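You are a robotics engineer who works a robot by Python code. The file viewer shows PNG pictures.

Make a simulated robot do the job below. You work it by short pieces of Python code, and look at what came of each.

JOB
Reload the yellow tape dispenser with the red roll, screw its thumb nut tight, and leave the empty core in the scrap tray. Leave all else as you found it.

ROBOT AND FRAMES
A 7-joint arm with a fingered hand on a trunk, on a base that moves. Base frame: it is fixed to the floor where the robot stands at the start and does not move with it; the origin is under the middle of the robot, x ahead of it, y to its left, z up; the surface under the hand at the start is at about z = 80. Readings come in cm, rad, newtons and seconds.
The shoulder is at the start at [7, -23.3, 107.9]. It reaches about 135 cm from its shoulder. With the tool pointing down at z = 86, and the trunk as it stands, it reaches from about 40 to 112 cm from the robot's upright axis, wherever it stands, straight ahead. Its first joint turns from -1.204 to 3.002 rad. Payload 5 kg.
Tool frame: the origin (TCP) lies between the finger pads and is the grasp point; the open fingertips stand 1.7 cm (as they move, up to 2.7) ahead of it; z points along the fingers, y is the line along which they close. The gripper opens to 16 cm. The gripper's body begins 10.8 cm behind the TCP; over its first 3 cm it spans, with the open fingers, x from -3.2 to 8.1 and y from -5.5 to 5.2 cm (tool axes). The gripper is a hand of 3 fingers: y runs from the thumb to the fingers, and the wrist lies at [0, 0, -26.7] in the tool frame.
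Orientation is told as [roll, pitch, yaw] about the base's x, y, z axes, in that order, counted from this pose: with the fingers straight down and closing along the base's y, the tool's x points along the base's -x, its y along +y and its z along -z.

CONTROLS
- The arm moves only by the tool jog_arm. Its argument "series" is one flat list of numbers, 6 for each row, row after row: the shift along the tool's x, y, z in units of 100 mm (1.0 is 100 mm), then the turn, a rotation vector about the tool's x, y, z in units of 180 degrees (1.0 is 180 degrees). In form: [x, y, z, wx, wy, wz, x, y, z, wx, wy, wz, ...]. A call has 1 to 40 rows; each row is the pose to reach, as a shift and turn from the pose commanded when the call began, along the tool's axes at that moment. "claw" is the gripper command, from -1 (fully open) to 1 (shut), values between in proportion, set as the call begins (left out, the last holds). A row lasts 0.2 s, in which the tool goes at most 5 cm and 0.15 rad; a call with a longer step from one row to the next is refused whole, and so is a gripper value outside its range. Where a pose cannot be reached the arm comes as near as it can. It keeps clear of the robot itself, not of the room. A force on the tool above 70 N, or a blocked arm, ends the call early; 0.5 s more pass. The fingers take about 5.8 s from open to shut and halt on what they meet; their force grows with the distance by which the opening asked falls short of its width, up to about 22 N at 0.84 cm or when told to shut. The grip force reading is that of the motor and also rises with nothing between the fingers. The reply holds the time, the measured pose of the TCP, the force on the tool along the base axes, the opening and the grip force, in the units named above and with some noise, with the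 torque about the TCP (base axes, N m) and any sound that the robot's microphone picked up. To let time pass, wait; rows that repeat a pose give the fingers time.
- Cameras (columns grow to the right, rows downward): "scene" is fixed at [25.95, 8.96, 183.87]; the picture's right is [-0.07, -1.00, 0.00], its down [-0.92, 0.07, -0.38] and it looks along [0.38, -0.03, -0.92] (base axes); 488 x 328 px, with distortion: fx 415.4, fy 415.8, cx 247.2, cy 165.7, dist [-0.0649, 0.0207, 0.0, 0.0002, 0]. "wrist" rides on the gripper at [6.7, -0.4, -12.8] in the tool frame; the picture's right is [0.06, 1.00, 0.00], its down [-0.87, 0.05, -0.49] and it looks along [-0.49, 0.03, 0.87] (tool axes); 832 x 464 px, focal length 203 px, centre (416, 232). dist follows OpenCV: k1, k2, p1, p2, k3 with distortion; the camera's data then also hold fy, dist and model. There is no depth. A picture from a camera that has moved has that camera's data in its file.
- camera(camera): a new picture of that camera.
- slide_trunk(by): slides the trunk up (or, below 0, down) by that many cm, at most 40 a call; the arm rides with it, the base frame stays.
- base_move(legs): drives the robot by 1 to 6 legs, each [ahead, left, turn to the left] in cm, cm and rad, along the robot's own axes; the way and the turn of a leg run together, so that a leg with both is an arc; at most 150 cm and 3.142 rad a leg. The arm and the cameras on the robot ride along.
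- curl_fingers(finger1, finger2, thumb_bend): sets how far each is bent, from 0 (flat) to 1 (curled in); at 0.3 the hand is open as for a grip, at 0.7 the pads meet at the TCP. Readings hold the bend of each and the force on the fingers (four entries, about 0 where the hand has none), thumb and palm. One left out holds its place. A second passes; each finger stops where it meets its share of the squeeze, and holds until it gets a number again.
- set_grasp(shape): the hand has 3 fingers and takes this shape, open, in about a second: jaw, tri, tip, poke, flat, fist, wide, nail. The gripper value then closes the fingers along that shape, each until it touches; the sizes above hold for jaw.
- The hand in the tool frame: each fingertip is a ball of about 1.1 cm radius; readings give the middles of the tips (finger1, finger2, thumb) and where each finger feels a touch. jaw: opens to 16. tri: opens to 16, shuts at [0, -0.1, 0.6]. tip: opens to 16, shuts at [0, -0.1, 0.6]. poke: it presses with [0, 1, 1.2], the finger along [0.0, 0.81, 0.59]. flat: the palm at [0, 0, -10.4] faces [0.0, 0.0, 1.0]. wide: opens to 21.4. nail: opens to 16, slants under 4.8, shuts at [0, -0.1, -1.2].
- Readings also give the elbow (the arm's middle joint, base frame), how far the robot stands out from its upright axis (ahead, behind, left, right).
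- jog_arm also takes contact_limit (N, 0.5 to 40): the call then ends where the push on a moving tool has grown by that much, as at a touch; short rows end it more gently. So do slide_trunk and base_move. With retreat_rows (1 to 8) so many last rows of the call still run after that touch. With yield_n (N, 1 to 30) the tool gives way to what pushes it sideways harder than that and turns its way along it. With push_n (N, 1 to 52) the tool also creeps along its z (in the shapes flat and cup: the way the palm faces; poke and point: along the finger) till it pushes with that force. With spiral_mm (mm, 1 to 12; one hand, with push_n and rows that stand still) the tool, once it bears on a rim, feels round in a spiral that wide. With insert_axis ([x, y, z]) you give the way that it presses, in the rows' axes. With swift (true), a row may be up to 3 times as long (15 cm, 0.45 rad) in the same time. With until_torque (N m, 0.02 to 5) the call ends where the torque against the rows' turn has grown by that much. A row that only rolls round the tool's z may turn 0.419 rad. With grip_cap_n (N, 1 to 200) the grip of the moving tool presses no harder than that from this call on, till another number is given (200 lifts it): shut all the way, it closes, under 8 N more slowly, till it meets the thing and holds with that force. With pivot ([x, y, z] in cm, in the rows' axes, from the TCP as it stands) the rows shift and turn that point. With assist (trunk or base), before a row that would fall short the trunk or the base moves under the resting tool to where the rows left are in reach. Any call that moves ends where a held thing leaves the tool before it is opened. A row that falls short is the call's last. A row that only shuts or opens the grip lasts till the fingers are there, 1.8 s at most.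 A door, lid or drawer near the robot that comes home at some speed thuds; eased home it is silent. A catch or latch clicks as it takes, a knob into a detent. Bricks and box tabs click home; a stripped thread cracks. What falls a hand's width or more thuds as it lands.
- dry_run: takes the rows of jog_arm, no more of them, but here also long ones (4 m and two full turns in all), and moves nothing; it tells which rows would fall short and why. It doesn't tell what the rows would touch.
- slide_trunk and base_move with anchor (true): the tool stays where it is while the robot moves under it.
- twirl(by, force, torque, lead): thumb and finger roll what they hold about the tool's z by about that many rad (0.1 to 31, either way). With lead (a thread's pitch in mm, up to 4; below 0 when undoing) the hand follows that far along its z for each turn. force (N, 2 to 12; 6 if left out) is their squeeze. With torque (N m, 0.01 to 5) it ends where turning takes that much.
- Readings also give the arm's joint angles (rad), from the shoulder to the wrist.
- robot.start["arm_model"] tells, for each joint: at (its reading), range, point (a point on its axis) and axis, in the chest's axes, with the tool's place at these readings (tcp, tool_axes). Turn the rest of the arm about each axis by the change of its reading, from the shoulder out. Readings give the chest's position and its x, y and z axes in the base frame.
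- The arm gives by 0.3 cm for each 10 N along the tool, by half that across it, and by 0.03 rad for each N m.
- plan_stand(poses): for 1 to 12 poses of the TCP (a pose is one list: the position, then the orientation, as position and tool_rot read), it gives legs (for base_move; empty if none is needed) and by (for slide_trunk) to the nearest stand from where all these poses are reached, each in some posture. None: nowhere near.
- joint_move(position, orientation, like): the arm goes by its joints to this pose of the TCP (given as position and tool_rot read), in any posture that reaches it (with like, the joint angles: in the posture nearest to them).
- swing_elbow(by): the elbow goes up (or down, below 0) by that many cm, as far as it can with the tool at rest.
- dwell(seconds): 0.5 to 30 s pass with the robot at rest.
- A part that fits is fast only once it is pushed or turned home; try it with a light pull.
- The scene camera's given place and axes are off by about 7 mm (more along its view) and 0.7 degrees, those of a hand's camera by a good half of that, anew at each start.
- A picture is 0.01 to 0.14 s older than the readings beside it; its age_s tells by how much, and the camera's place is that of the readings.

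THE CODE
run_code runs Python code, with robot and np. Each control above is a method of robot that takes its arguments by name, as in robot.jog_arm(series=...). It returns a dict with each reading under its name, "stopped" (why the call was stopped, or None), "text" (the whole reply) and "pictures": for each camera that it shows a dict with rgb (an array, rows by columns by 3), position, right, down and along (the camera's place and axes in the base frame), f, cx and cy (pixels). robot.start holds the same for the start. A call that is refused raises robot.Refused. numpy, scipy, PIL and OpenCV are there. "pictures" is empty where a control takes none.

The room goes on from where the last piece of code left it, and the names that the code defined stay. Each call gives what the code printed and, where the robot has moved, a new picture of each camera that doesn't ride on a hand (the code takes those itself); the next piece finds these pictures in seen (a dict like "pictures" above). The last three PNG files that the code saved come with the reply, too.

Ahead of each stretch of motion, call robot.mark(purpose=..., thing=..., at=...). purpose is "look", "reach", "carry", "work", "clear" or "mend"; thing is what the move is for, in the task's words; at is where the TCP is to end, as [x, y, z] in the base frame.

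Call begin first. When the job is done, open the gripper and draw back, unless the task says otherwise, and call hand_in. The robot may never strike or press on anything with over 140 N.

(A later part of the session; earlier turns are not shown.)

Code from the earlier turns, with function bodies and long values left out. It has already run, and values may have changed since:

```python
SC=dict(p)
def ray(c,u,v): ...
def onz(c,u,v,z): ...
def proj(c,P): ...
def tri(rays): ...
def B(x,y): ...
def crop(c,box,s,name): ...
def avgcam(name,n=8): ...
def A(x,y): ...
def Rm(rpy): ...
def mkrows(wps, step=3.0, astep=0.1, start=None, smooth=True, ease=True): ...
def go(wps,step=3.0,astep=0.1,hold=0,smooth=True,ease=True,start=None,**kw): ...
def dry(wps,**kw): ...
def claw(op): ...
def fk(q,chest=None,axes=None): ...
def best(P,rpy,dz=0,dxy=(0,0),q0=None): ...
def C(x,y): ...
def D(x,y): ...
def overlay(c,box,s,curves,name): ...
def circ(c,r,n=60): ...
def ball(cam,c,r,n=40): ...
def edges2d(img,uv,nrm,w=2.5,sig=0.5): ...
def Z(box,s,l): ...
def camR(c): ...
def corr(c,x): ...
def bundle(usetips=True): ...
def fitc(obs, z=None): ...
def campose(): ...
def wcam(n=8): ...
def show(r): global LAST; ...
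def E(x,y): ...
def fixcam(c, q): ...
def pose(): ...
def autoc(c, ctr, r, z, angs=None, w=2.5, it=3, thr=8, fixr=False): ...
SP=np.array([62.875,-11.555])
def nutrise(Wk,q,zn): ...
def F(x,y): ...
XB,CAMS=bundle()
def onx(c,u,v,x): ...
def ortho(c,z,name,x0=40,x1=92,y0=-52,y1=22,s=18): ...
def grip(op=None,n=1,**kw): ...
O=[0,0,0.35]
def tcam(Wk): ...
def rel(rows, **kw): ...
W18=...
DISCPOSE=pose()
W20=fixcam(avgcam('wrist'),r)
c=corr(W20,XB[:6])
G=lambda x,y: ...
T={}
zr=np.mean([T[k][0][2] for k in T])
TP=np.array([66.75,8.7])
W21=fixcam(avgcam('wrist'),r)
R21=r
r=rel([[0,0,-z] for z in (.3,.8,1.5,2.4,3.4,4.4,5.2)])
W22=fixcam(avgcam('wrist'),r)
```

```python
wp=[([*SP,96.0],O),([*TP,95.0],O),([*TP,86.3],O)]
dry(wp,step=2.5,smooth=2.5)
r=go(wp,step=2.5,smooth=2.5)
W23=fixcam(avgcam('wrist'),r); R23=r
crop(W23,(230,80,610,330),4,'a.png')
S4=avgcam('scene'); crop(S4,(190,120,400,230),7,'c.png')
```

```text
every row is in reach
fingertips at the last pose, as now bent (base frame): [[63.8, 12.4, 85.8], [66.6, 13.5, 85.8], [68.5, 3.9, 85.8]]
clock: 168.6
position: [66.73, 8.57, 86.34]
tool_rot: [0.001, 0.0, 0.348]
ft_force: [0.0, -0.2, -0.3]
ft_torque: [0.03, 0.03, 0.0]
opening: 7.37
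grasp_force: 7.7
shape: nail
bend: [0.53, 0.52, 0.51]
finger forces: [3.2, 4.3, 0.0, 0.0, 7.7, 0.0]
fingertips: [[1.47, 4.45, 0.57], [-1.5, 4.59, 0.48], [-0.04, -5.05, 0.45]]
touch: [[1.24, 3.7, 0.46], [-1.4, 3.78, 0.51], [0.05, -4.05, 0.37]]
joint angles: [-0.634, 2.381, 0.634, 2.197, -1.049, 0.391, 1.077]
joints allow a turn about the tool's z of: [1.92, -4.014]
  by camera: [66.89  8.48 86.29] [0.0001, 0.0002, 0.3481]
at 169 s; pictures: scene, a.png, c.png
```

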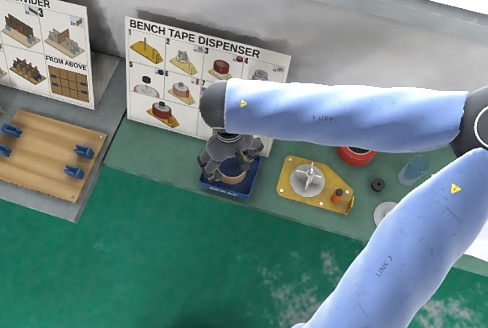

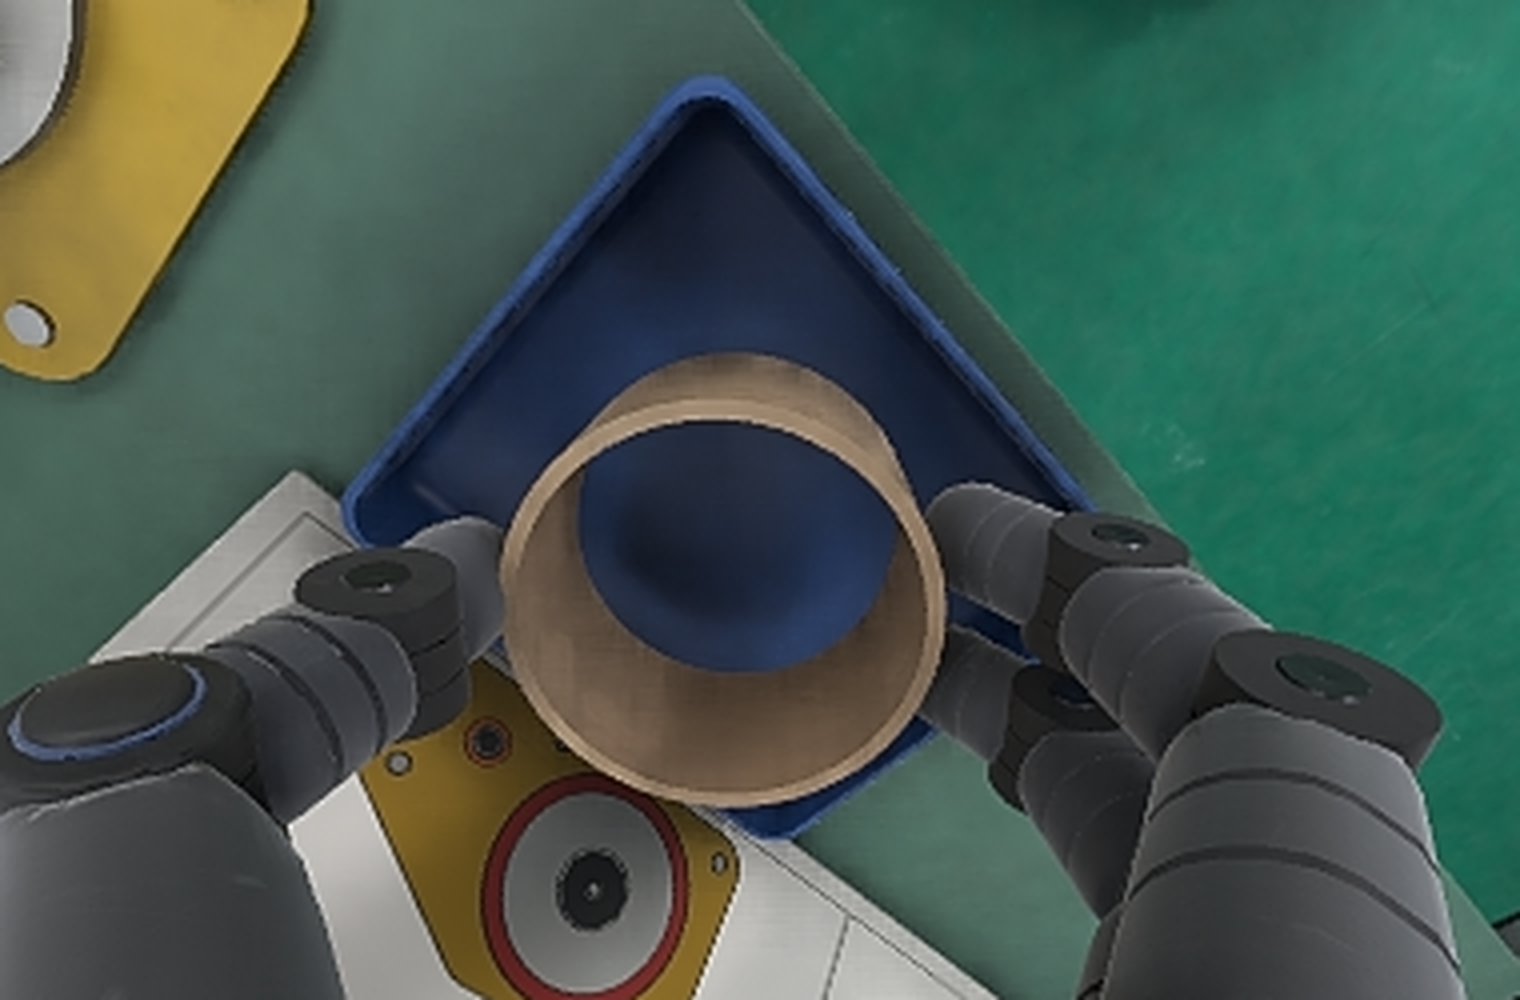

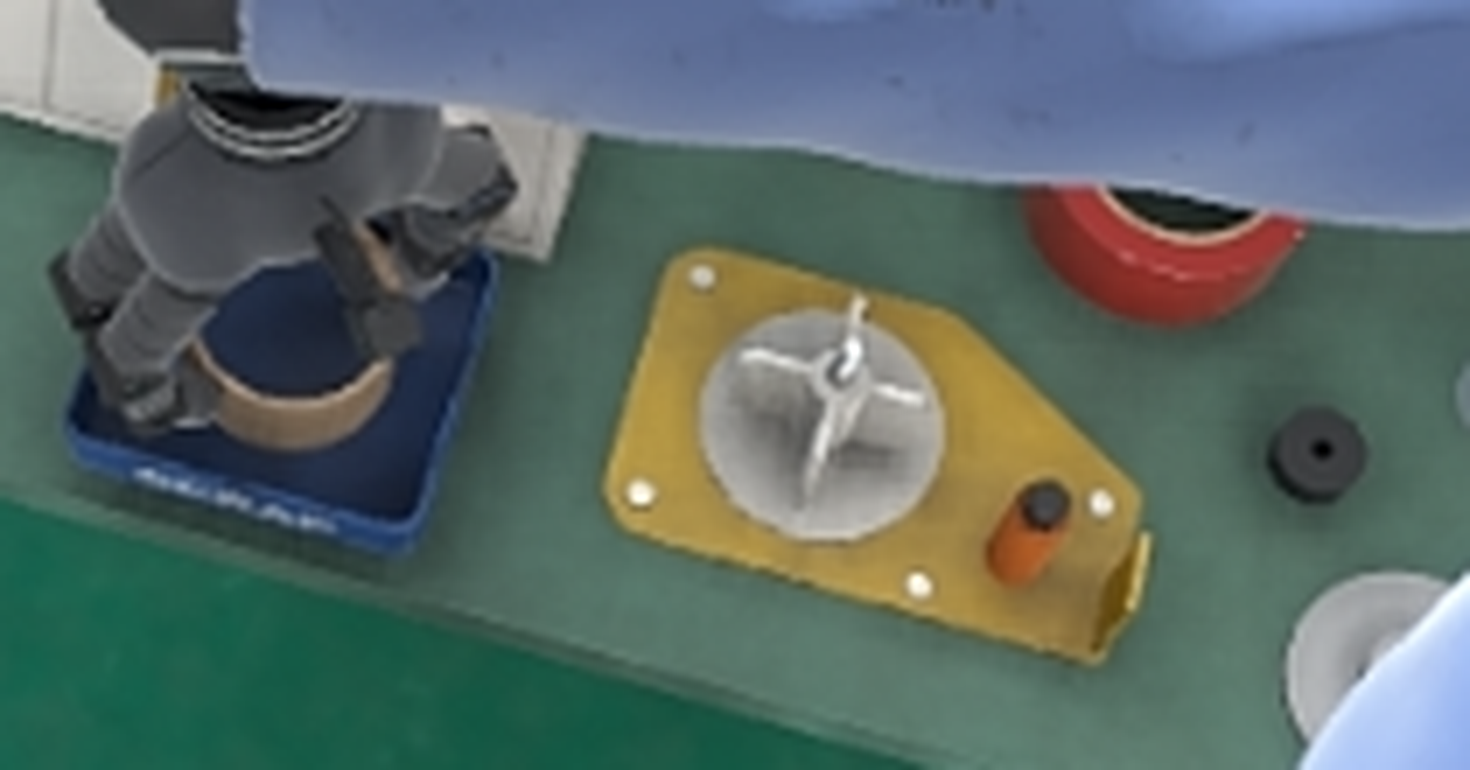

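```python
r=go([([66.75,8.55,84.2],O)],step=0.25,ease=False,contact_limit=2.0)
if r['stopped']:
    robot.mark(purpose='clear',thing='empty core',at=[*TP,88])
    r=rel([[0,0,0],[0,0,-1],[0,0,-3]],claw=claw(8.9))
    W24=fixcam(avgcam('wrist',3),r); crop(W24,(230,80,610,330),4,'a.png')
    RP=np.array([71.71,-26.29]); O2=[0,0,0.1]
    robot.mark(purpose='reach',thing='red roll',at=[*RP,83.6])
    r=go([([66.3,7.5,93.5],O),([66.8,-12,94.5],[0,0,.2]),([*RP,93.0],O2),([*RP,88.3],O2)],step=2.8,smooth=3.5,claw=claw(13.3))
    W25=fixcam(avgcam('wrist'),r); R25=r
    crop(W25,(0,0,832,464),1.8,'b.png')
    c=corr(W25,XB[:6]); print(autoc(c,RP,3.75,85.1,w=2.5)[::2],autoc(c,RP,4.05,85.1,w=1.5)[::2],autoc(c,RP,5.44,85.1,w=3)[::2])
    overlay(c,(290,110,550,300),6,[circ([*RP,85.1],3.75),circ([*RP,85.1],5.44),circ([*RP,80.1],5.44),circ([*RP,80.1],3.75)],'c.png')
```

```text
clock: 170.9
position: [66.62, 8.66, 84.76]
tool_rot: [0.0, -0.002, 0.349]
ft_force: [0.4, 0.5, 0.0]
ft_torque: [0.0, 0.01, 0.01]
opening: 7.36
grasp_force: 8.3
shape: nail
bend: [0.53, 0.52, 0.51]
finger forces: [3.5, 4.4, 0.1, 0.1, 7.9, 0.0]
fingertips: [[1.47, 4.45, 0.57], [-1.5, 4.59, 0.48], [0.03, -4.96, 0.53]]
touch: [[1.2, 3.66, 0.46], [-1.37, 3.72, 0.47], [0.12, -4.06, 0.4]]
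joint angles: [-0.656, 2.384, 0.627, 2.203, -1.031, 0.365, 1.086]
joints allow a turn about the tool's z of: [1.92, -4.014]
stopped in row 9: the force on the tool changed by as much as was asked; the commanded pose now lies on the row's line, as far along as the tool got
  by camera: [66.84  8.76 84.83] [-0.0001, -0.0008, 0.3492] 

clock: 172.8
position: [66.62, 8.74, 87.74]
tool_rot: [0.002, -0.002, 0.349]
ft_force: [0.1, 1.1, 0.4]
ft_torque: [-0.01, -0.02, 0.03]
opening: 8.95
grasp_force: 0.1
shape: nail
bend: [0.48, 0.48, 0.48]
finger forces: [0.1, 0.0, 0.1, 0.0, 0.1, 0.1]
fingertips: [[1.48, 5.41, 0.64], [-1.45, 5.48, 0.65], [0.0, -5.67, 0.56]]
joint angles: [-0.609, 2.386, 0.634, 2.194, -1.052, 0.417, 1.077]
joints allow a turn about the tool's z of: [1.92, -4.014]
  by camera: [66.82  8.83 87.82] [0.0014, -0.0016, 0.3512] 

clock: 176.5
position: [71.72, -26.48, 88.17]
tool_rot: [0.005, 0.002, 0.102]
ft_force: [0.3, 0.2, -1.0]
ft_torque: [0.03, 0.02, 0.01]
opening: 13.19
grasp_force: 0.2
shape: nail
bend: [0.37, 0.37, 0.37]
finger forces: [0.1, 0.0, 0.1, 0.0, 0.1, 0.1]
fingertips: [[1.51, 7.7, 0.58], [-1.44, 7.72, 0.7], [-0.02, -7.87, 0.54]]
joint angles: [-0.232, 2.164, 0.01, 1.869, -1.141, 0.469, 0.571]
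joints allow a turn about the tool's z of: [2.443, -3.665]
  by camera: [ 71.75 -26.37  88.16] [0.0026, 0.0021, 0.102] 

(array([ 71.87, -26.38,   3.91]), 77) (array([ 71.69, -26.47,   4.08]), 120) (array([ 71.68, -26.48,   5.43]), 107)
at 177 s; pictures: scene, a.png, b.png, c.png
```

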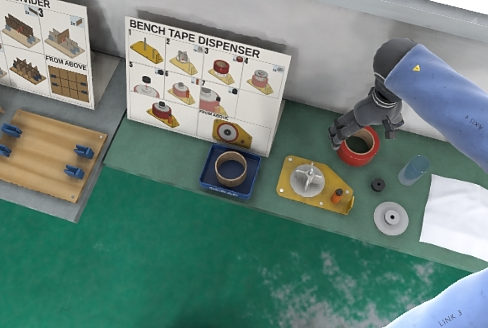

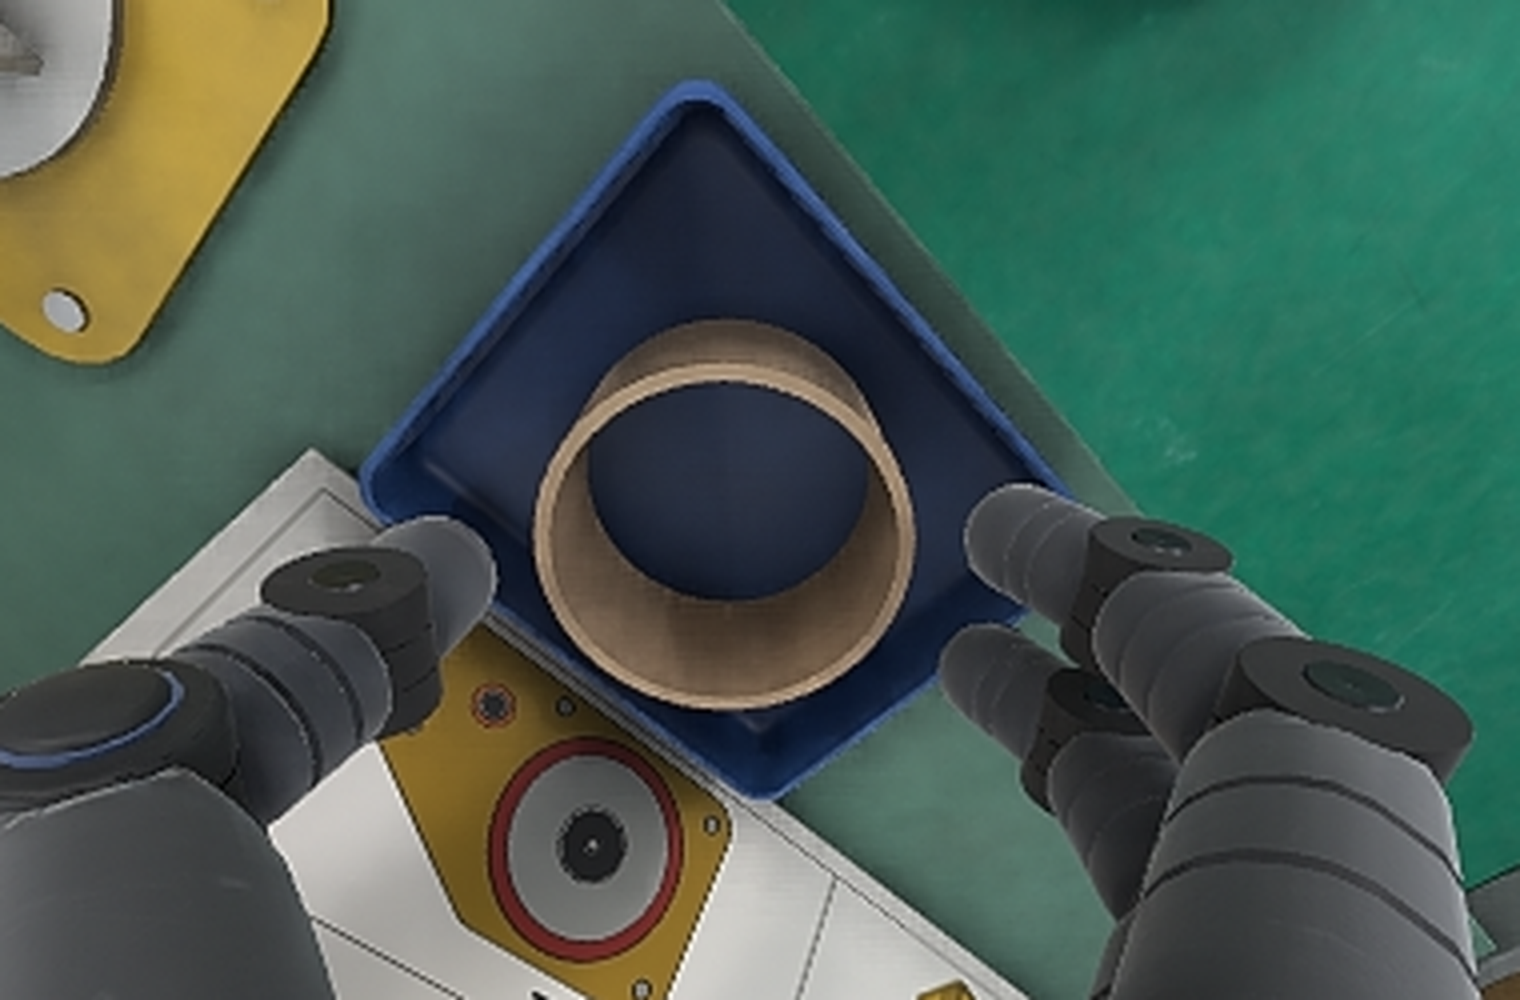

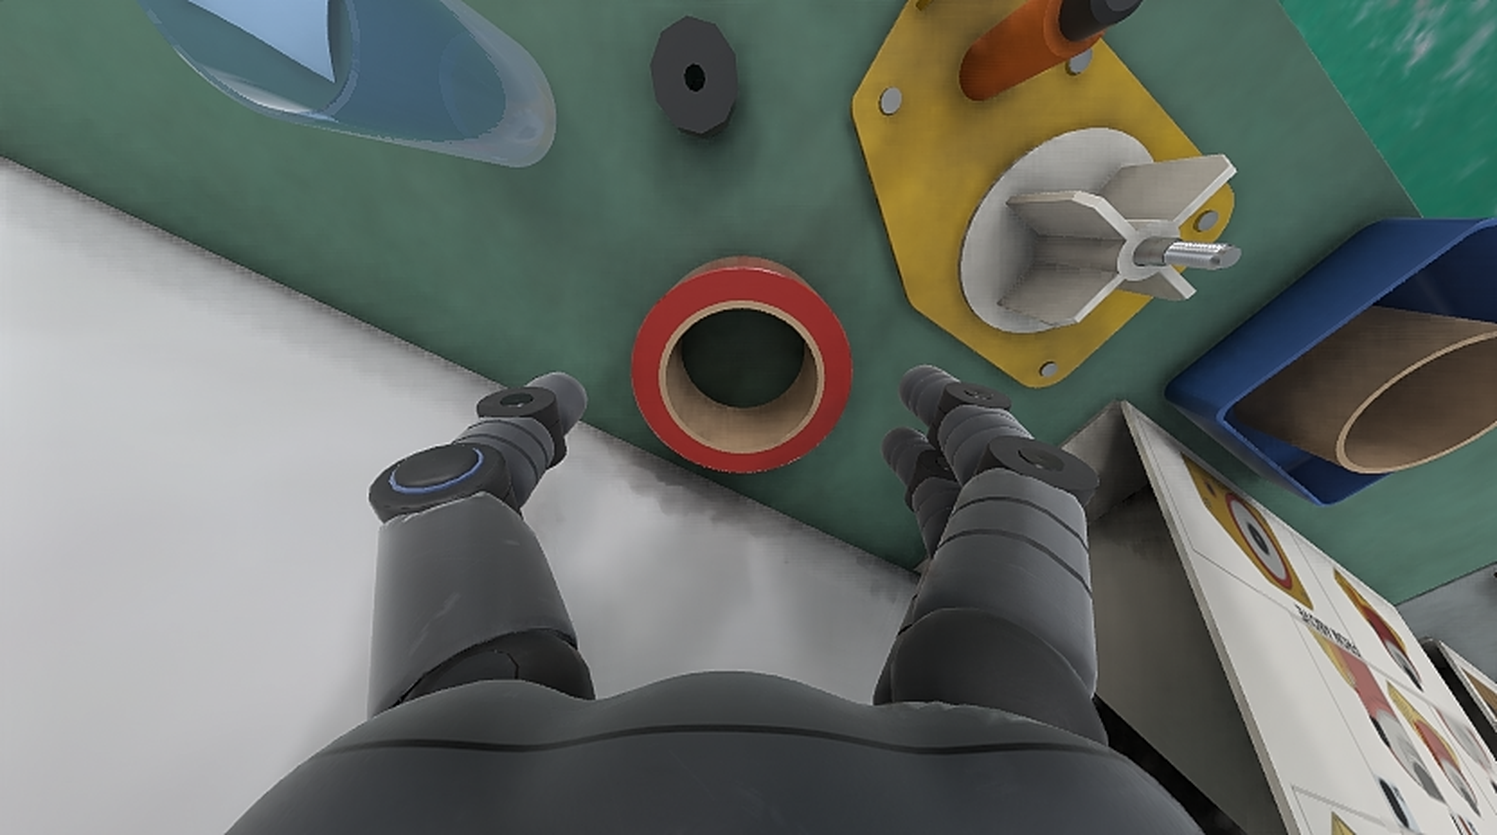

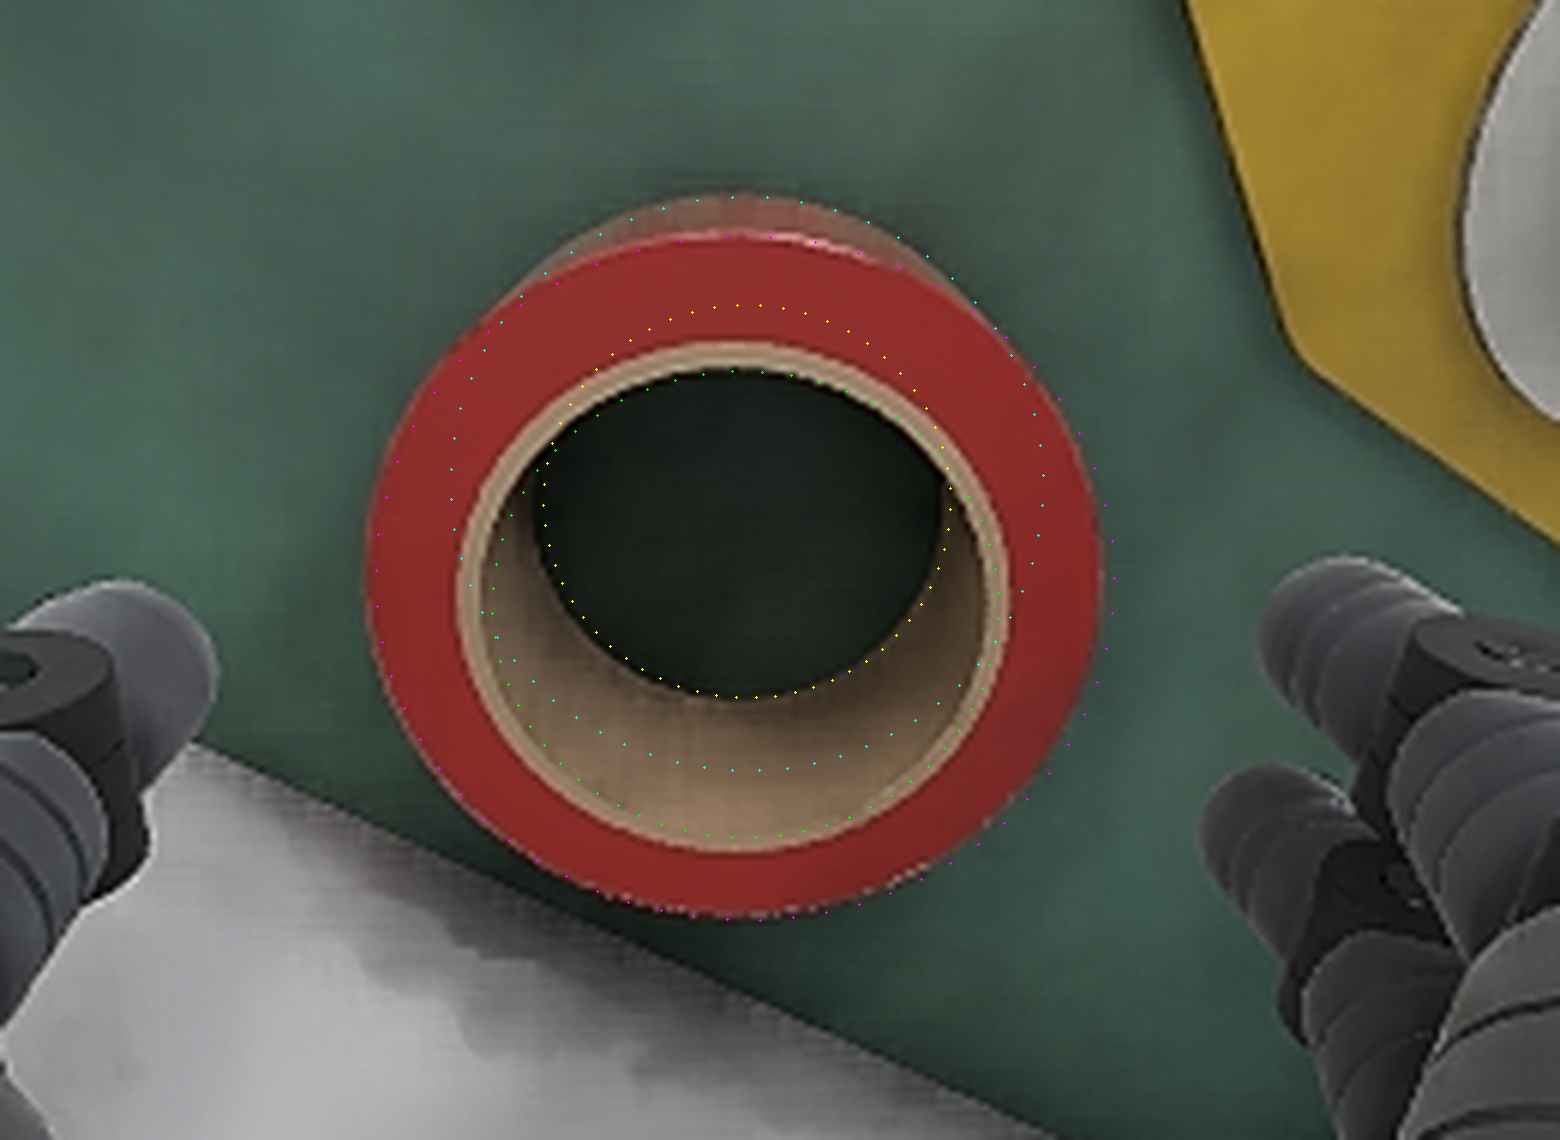

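```python
RP=np.array([71.69,-26.47])
r=go([([*RP,84.2],O2)],step=1.0,claw=claw(12.2),contact_limit=4)
r=grip(None,grip_cap_n=15)
W26=fixcam(avgcam('wrist'),r); R26=r
crop(W26,(290,110,550,300),6,'a.png')
P_,R_=pose(); zt=P_[2]-85.1
print('tool',zt,autoc(tcam(W26),[0,0],4.08,zt,w=2)[::2],autoc(tcam(W26),[0,0],5.43,zt,w=3)[::2])
crop(W25,(520,60,700,200),8,'b.png')
```

```text
clock: 178.6
position: [71.78, -26.36, 84.26]
tool_rot: [-0.003, 0.005, 0.103]
ft_force: [0.2, -0.4, -0.3]
ft_torque: [0.02, 0.02, 0.0]
opening: 12.18
grasp_force: 0.1
shape: nail
bend: [0.4, 0.4, 0.4]
finger forces: [0.0, 0.0, 0.0, 0.0, 0.1, 0.1]
fingertips: [[1.5, 7.08, 0.59], [-1.47, 7.06, 0.65], [0.0, -7.31, 0.51]]
joint angles: [-0.281, 2.138, 0.012, 1.88, -1.108, 0.415, 0.588]
joints allow a turn about the tool's z of: [2.443, -3.84]
  by camera: [ 71.76 -26.39  84.33] [-0.004, 0.0028, 0.1045] 

clock: 180.3
position: [71.75, -26.35, 84.23]
tool_rot: [-0.003, 0.003, 0.101]
ft_force: [-0.3, -0.2, -0.7]
mean force: [0.0, 0.16, 0.14]
ft_torque: [-0.04, -0.01, -0.02]
opening: 10.11
grasp_force: 14.7
shape: nail
bend: [0.45, 0.45, 0.44]
finger forces: [6.7, 6.3, 0.0, 0.0, 12.6, 0.0]
fingertips: [[1.49, 6.1, 0.52], [-1.49, 6.14, 0.68], [0.06, -6.37, 0.49]]
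touch: [[1.41, 5.29, 0.65], [-1.41, 5.28, 0.61], [-0.05, -5.43, 0.55]]
joint angles: [-0.281, 2.136, 0.012, 1.881, -1.108, 0.414, 0.59]
joints allow a turn about the tool's z of: [2.443, -3.84]
  by camera: [ 71.73 -26.38  84.3 ] [-0.0047, 0.0026, 0.1043] 

tool -0.8355691761620392 (array([ 0.01, -0.01,  4.08]), 120) (array([ 0.02, -0.01,  5.42]), 107)
at 180 s; pictures: scene, a.png, b.png
```

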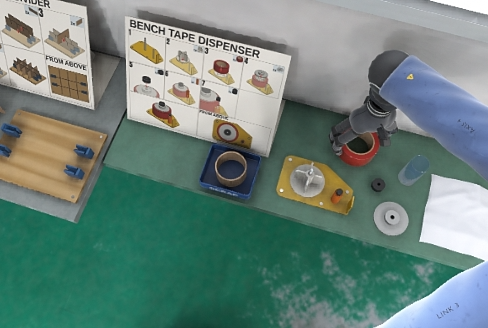

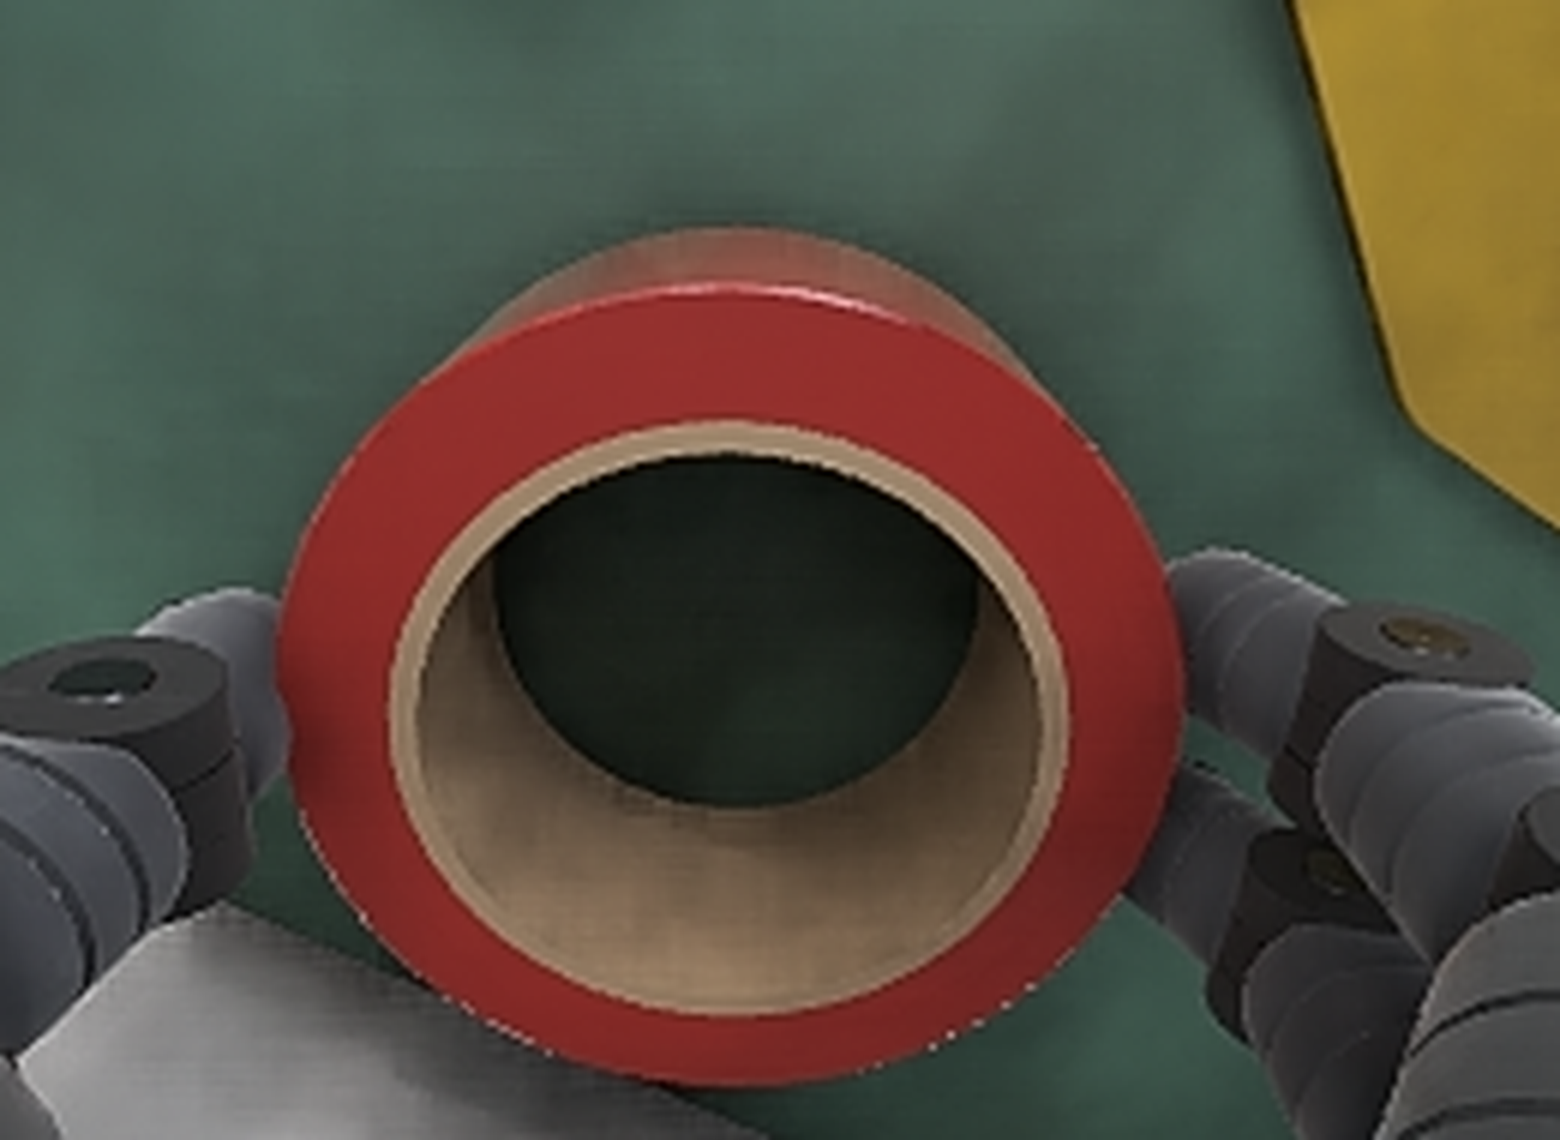

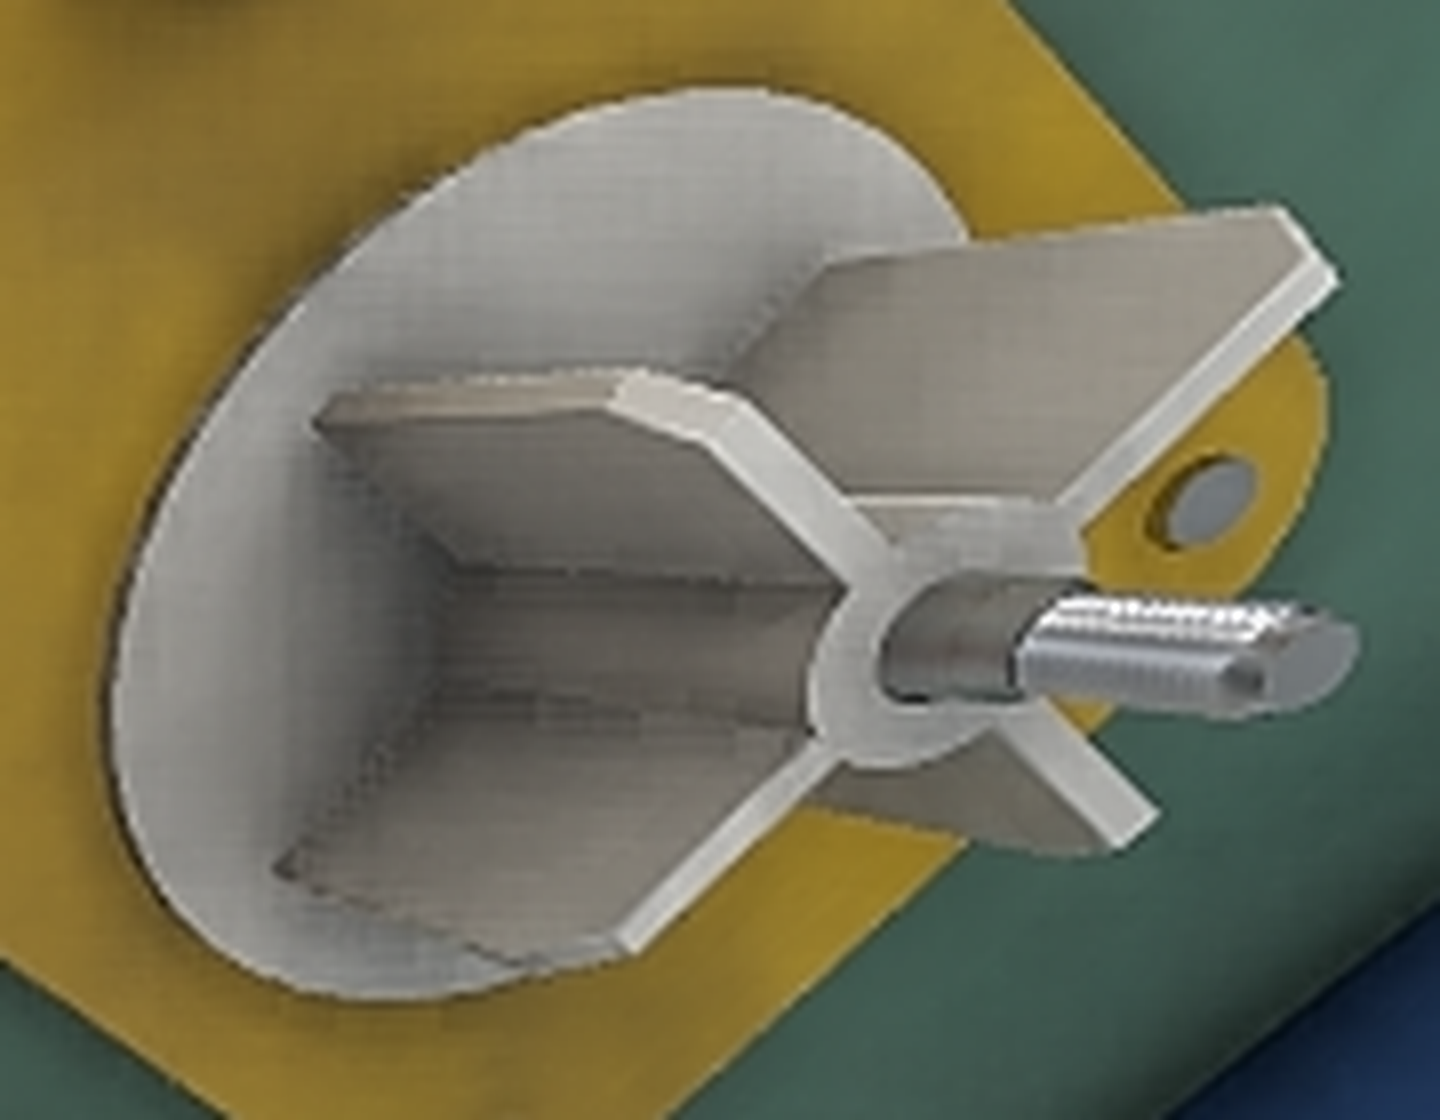

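```python
robot.mark(purpose='carry',thing='red roll',at=[*SP,85.2])
SP=np.array([62.87,-11.57])
r=go([([71.4,-26.2,95.3],O2),([*SP,95.8],O2),([*SP,90.8],O2)],step=2.0,smooth=2.2)
W27=fixcam(avgcam('wrist'),r); R27=r
crop(W27,(290,110,550,300),6,'a.png')
P_,R_=pose()
print('roll',autoc(tcam(W27),[0,0],4.08,zt,w=2)[::2],'spindle',autoc(tcam(W27),(R_.T@(np.r_[SP,88.9]-P_))[:2],.3,P_[2]-88.9,w=2.5)[::2])
```

```text
clock: 184.3
position: [62.88, -11.57, 90.95]
tool_rot: [-0.002, 0.003, 0.096]
ft_force: [0.1, 0.0, -2.3]
ft_torque: [0.03, 0.03, 0.02]
opening: 9.99
grasp_force: 14.6
shape: nail
bend: [0.45, 0.45, 0.45]
finger forces: [7.3, 6.8, 0.0, 0.1, 13.9, 0.0]
fingertips: [[1.53, 6.0, 0.68], [-1.49, 6.14, 0.68], [0.06, -6.37, 0.49]]
touch: [[1.41, 5.19, 0.52], [-1.45, 5.28, 0.56], [-0.27, -5.51, 0.41]]
joint angles: [-0.173, 2.197, 0.171, 2.204, -1.15, 0.456, 0.946]
joints allow a turn about the tool's z of: [2.094, -4.014]
  by camera: [ 62.91 -11.53  90.85] [-0.003, 0.0008, 0.0934] 

roll (array([ 0.01, -0.05,  4.08]), 120) spindle (array([ 0.04, -0.02,  0.31]), 120)
at 184 s; pictures: scene, a.png
```

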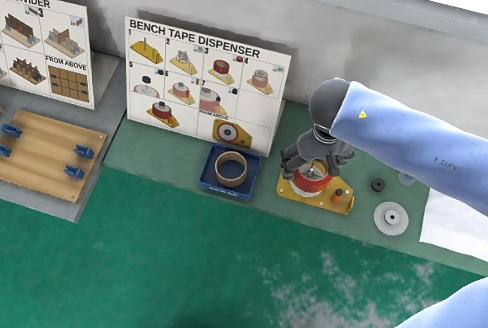

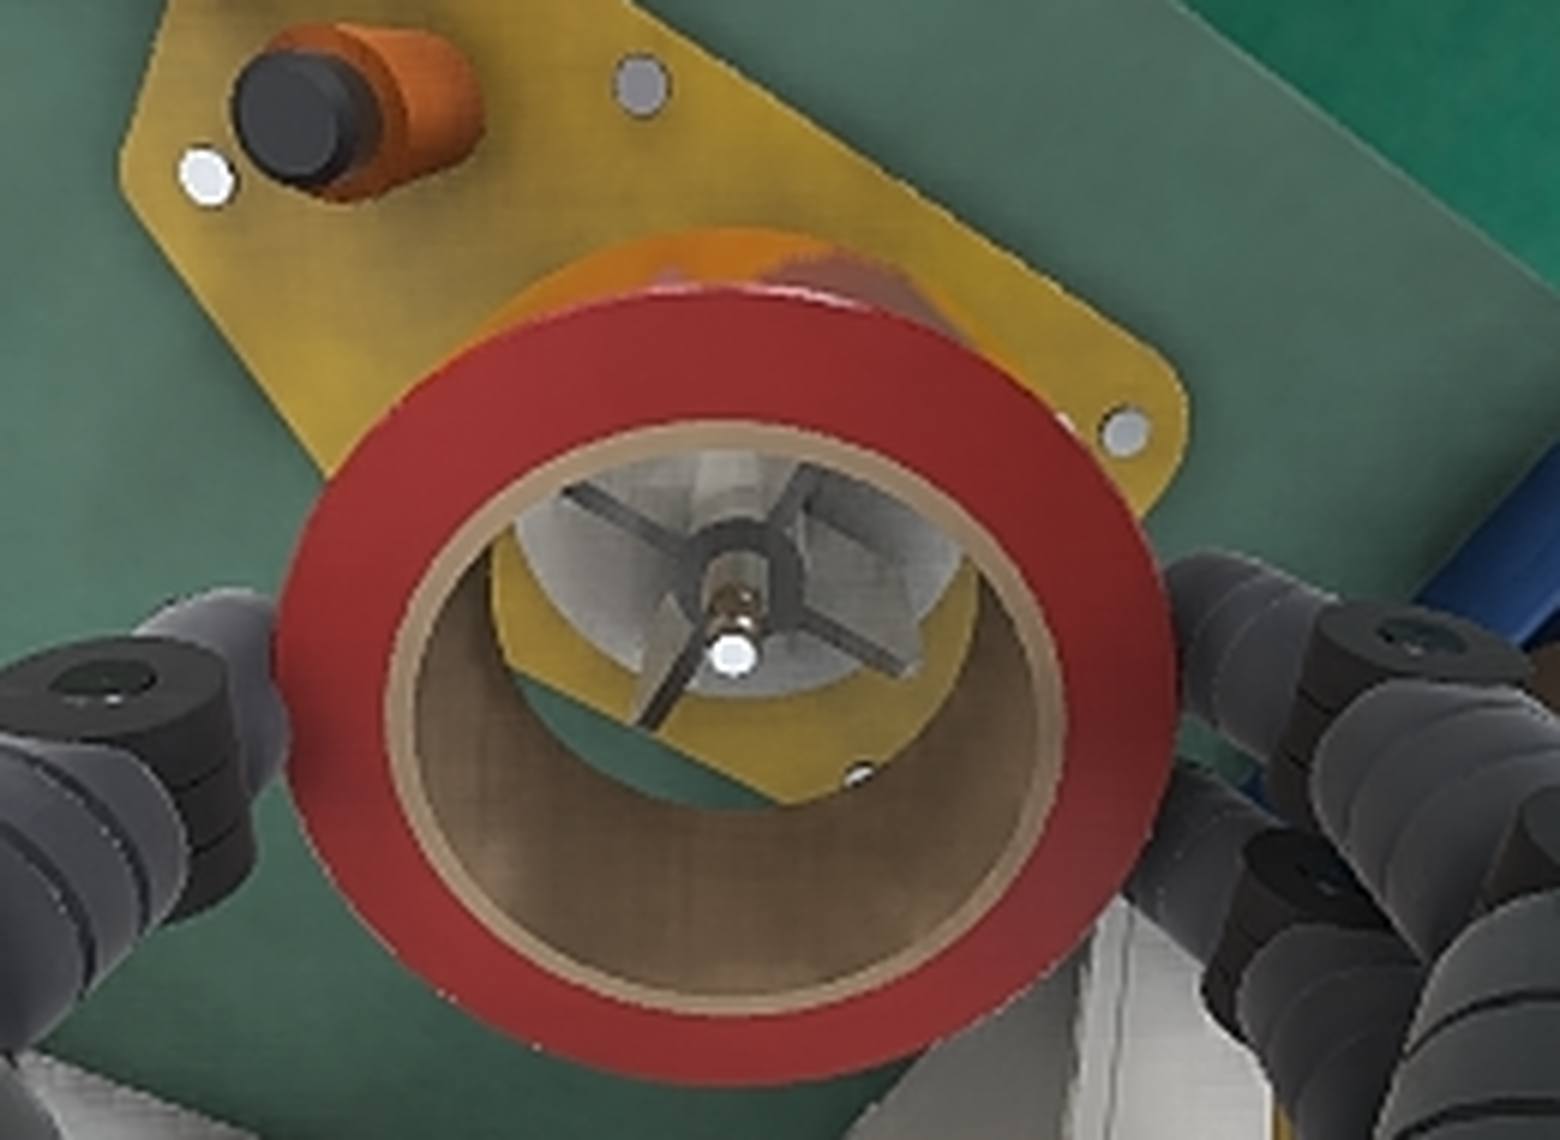

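```python
r=rel([[0.02,0.02,z] for z in list(np.arange(.5,5.1,.5))+[5.3,5.55,5.8,6.05,6.3,6.5]],contact_limit=6)
W28=fixcam(avgcam('wrist'),r); R28=r
crop(W28,(290,110,550,300),6,'a.png')
P_,R_=pose()
print('roll',autoc(tcam(W28),[0,0],4.08,zt,w=2)[::2],'top z',P_[2]-zt)
def depthfit(Wk,r,z,ctr=(0,0),w=2):
    x,e,n=autoc(tcam(Wk),ctr,r,z,w=w); o_=tcam(Wk)['position']; k=r/x[2]
    return o_+k*(np.r_[x[:2],z]-o_),n
print('old core top (tool)',depthfit(W21,3.78,-.75,w=2),R21['position'])
```

```text
clock: 187.9
position: [62.78, -11.53, 85.03]
tool_rot: [-0.006, 0.001, 0.093]
ft_force: [-0.1, 0.2, 0.2]
ft_torque: [-0.07, -0.01, 0.01]
opening: 9.93
grasp_force: 15.1
shape: nail
bend: [0.45, 0.45, 0.45]
finger forces: [7.6, 7.1, 0.0, 0.0, 15.0, 0.0]
fingertips: [[1.53, 6.0, 0.68], [-1.51, 5.94, 0.54], [0.06, -6.37, 0.49]]
touch: [[1.37, 5.14, 0.62], [-1.45, 5.18, 0.59], [-0.2, -5.62, 0.43]]
joint angles: [-0.262, 2.164, 0.159, 2.225, -1.101, 0.351, 0.969]
joints allow a turn about the tool's z of: [2.094, -4.014]
stopped in row 16: the force on the tool changed by as much as was asked; the commanded pose now lies on the row's line, as far along as the tool got
  by camera: [ 62.93 -11.47  85.12] [-0.0058, 0.0008, 0.0931] 

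roll (array([-0.  , -0.08,  4.08]), 120) top z 85.9108465650898
old core top (tool) (array([-0.09, -0.05, -0.82]), 79) [62.84, -11.7, 85.2]
at 188 s; pictures: scene, a.png
```

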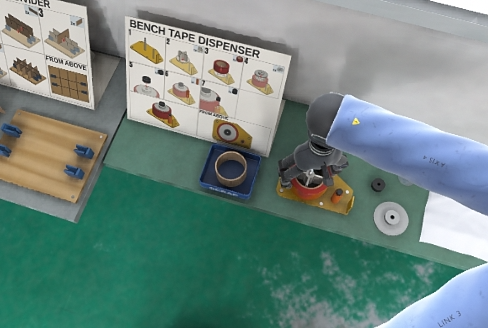

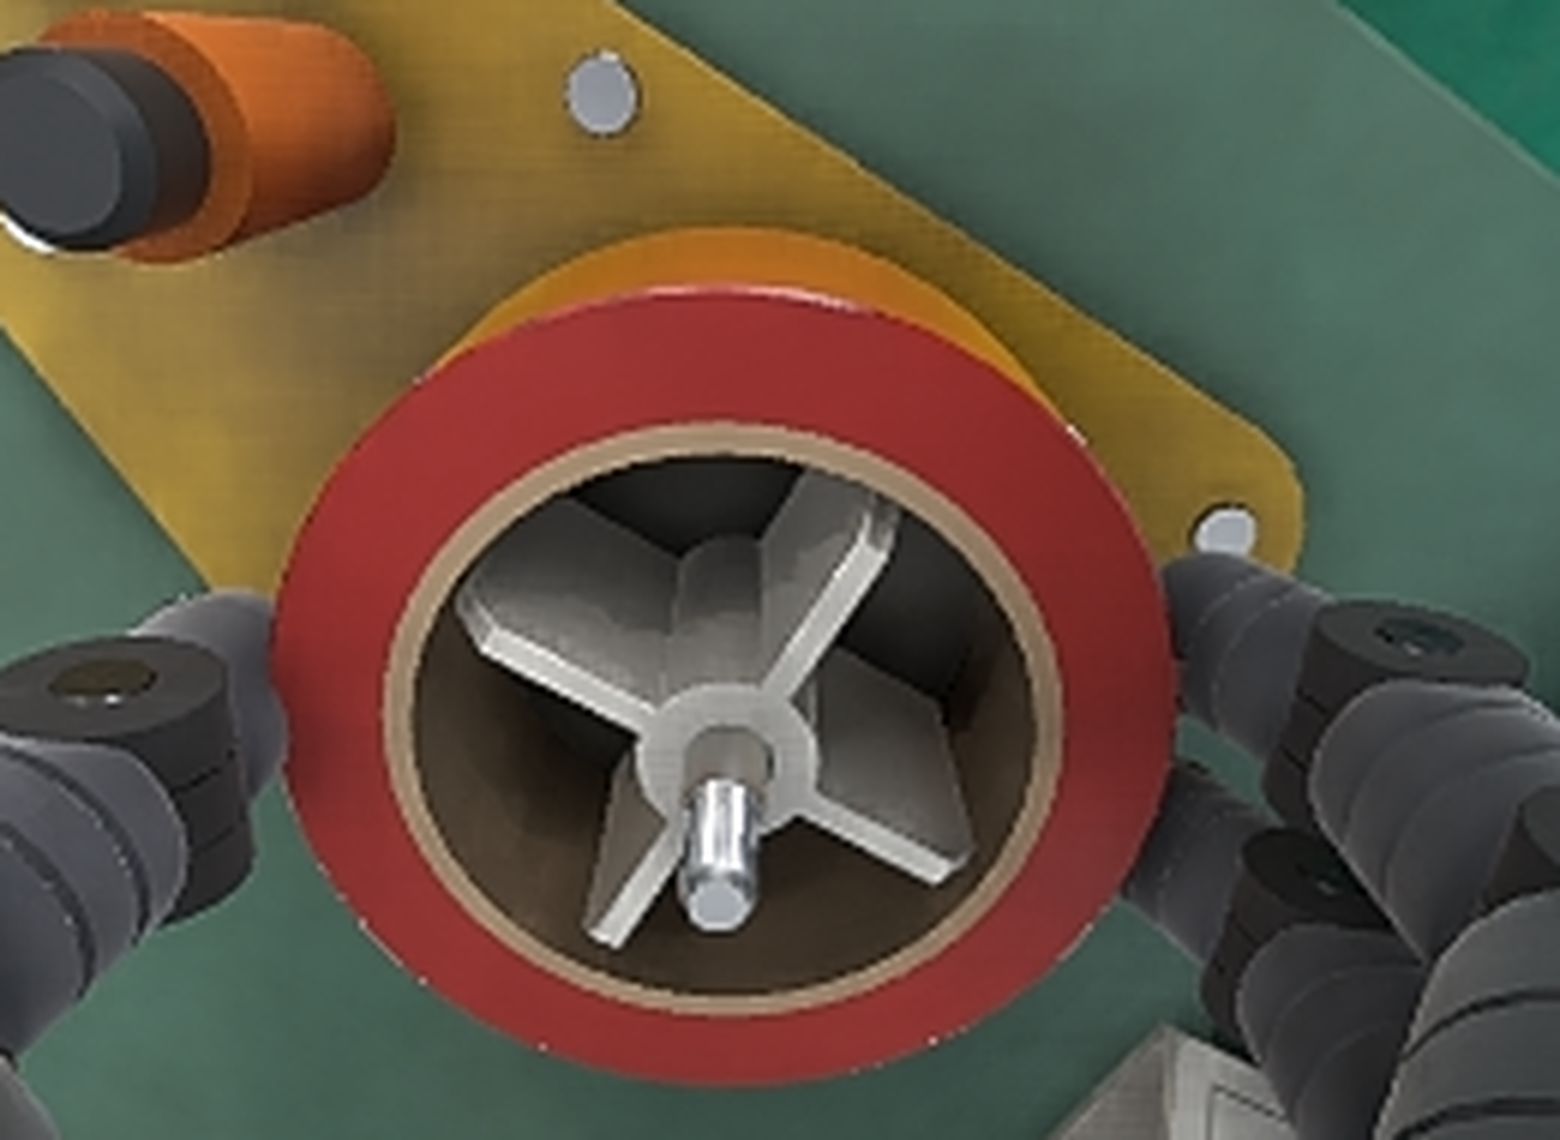

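```python
robot.mark(purpose='clear',thing='red roll',at=[*SP,88.6])
r=rel([[0,0,0],[0,0,-1.2],[0,0,-3.6]],claw=claw(11.8))
DP=DISCPOSE[0][:2]
robot.mark(purpose='reach',thing='retaining disc of the tape dispenser',at=[*DP,80.3])
r=go([([*SP,93.5],O2),([*DP,92.5],O),([*DP,82.3],O)],step=2.5,smooth=2.5,claw=claw(4.7))
W29=fixcam(avgcam('wrist'),r); R29=r
crop(W29,(290,110,550,300),6,'a.png')
P_,R_=pose()
print(P_,'boss',autoc(tcam(W29),[0,.15],1.9,P_[2]-81.55,w=3.5,thr=4)[::2],'hole',autoc(tcam(W29),[0,.15],.55,P_[2]-81.55,w=3.5)[::2])
print('held before: boss',autoc(tcam(W18),[0,.15],1.9,-1.25,w=3.5,thr=4)[::2],'hole',autoc(tcam(W18),[0,.15],.55,-1.25,w=3.5)[::2])
```

```text
clock: 190.1
position: [62.9, -11.37, 88.52]
tool_rot: [0.0, 0.0, 0.095]
ft_force: [0.1, 0.1, -0.3]
ft_torque: [-0.05, -0.04, -0.03]
opening: 11.38
grasp_force: 0.0
shape: nail
bend: [0.41, 0.41, 0.42]
finger forces: [0.0, 0.0, 0.0, 0.0, 0.0, 0.0]
fingertips: [[1.55, 6.9, 0.61], [-1.47, 6.88, 0.68], [-0.11, -7.11, 0.47]]
joint angles: [-0.208, 2.182, 0.168, 2.215, -1.129, 0.412, 0.958]
joints allow a turn about the tool's z of: [2.094, -4.014]
  by camera: [ 62.82 -11.48  88.55] [-0.0024, -0.0015, 0.0936] 

clock: 193.6
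position: [51.07, -32.63, 82.35]
tool_rot: [0.003, -0.004, 0.351]
ft_force: [0.6, 0.4, 0.7]
ft_torque: [0.01, 0.0, 0.0]
opening: 4.85
grasp_force: 0.1
shape: nail
bend: [0.62, 0.62, 0.46]
finger forces: [0.1, 0.1, 0.0, 0.0, 0.1, 0.0]
fingertips: [[1.5, 3.32, -1.17], [-1.49, 3.35, -1.25], [0.02, -3.65, -1.36]]
joint angles: [0.436, 2.131, -0.675, 2.206, -1.127, 0.298, 0.244]
joints allow a turn about the tool's z of: [2.793, -3.316]
  by camera: [ 51.02 -32.54  82.18] [0.0016, -0.0034, 0.3516] 

[ 51.04 -32.58  82.27] boss (array([-0.02,  0.27,  1.91]), 118) hole (array([-0.03,  0.27,  0.54]), 120)
held before: boss (array([-0.1 ,  0.1 ,  1.91]), 86) hole (array([-0.11,  0.1 ,  0.55]), 120)
at 194 s; pictures: scene, a.png
```

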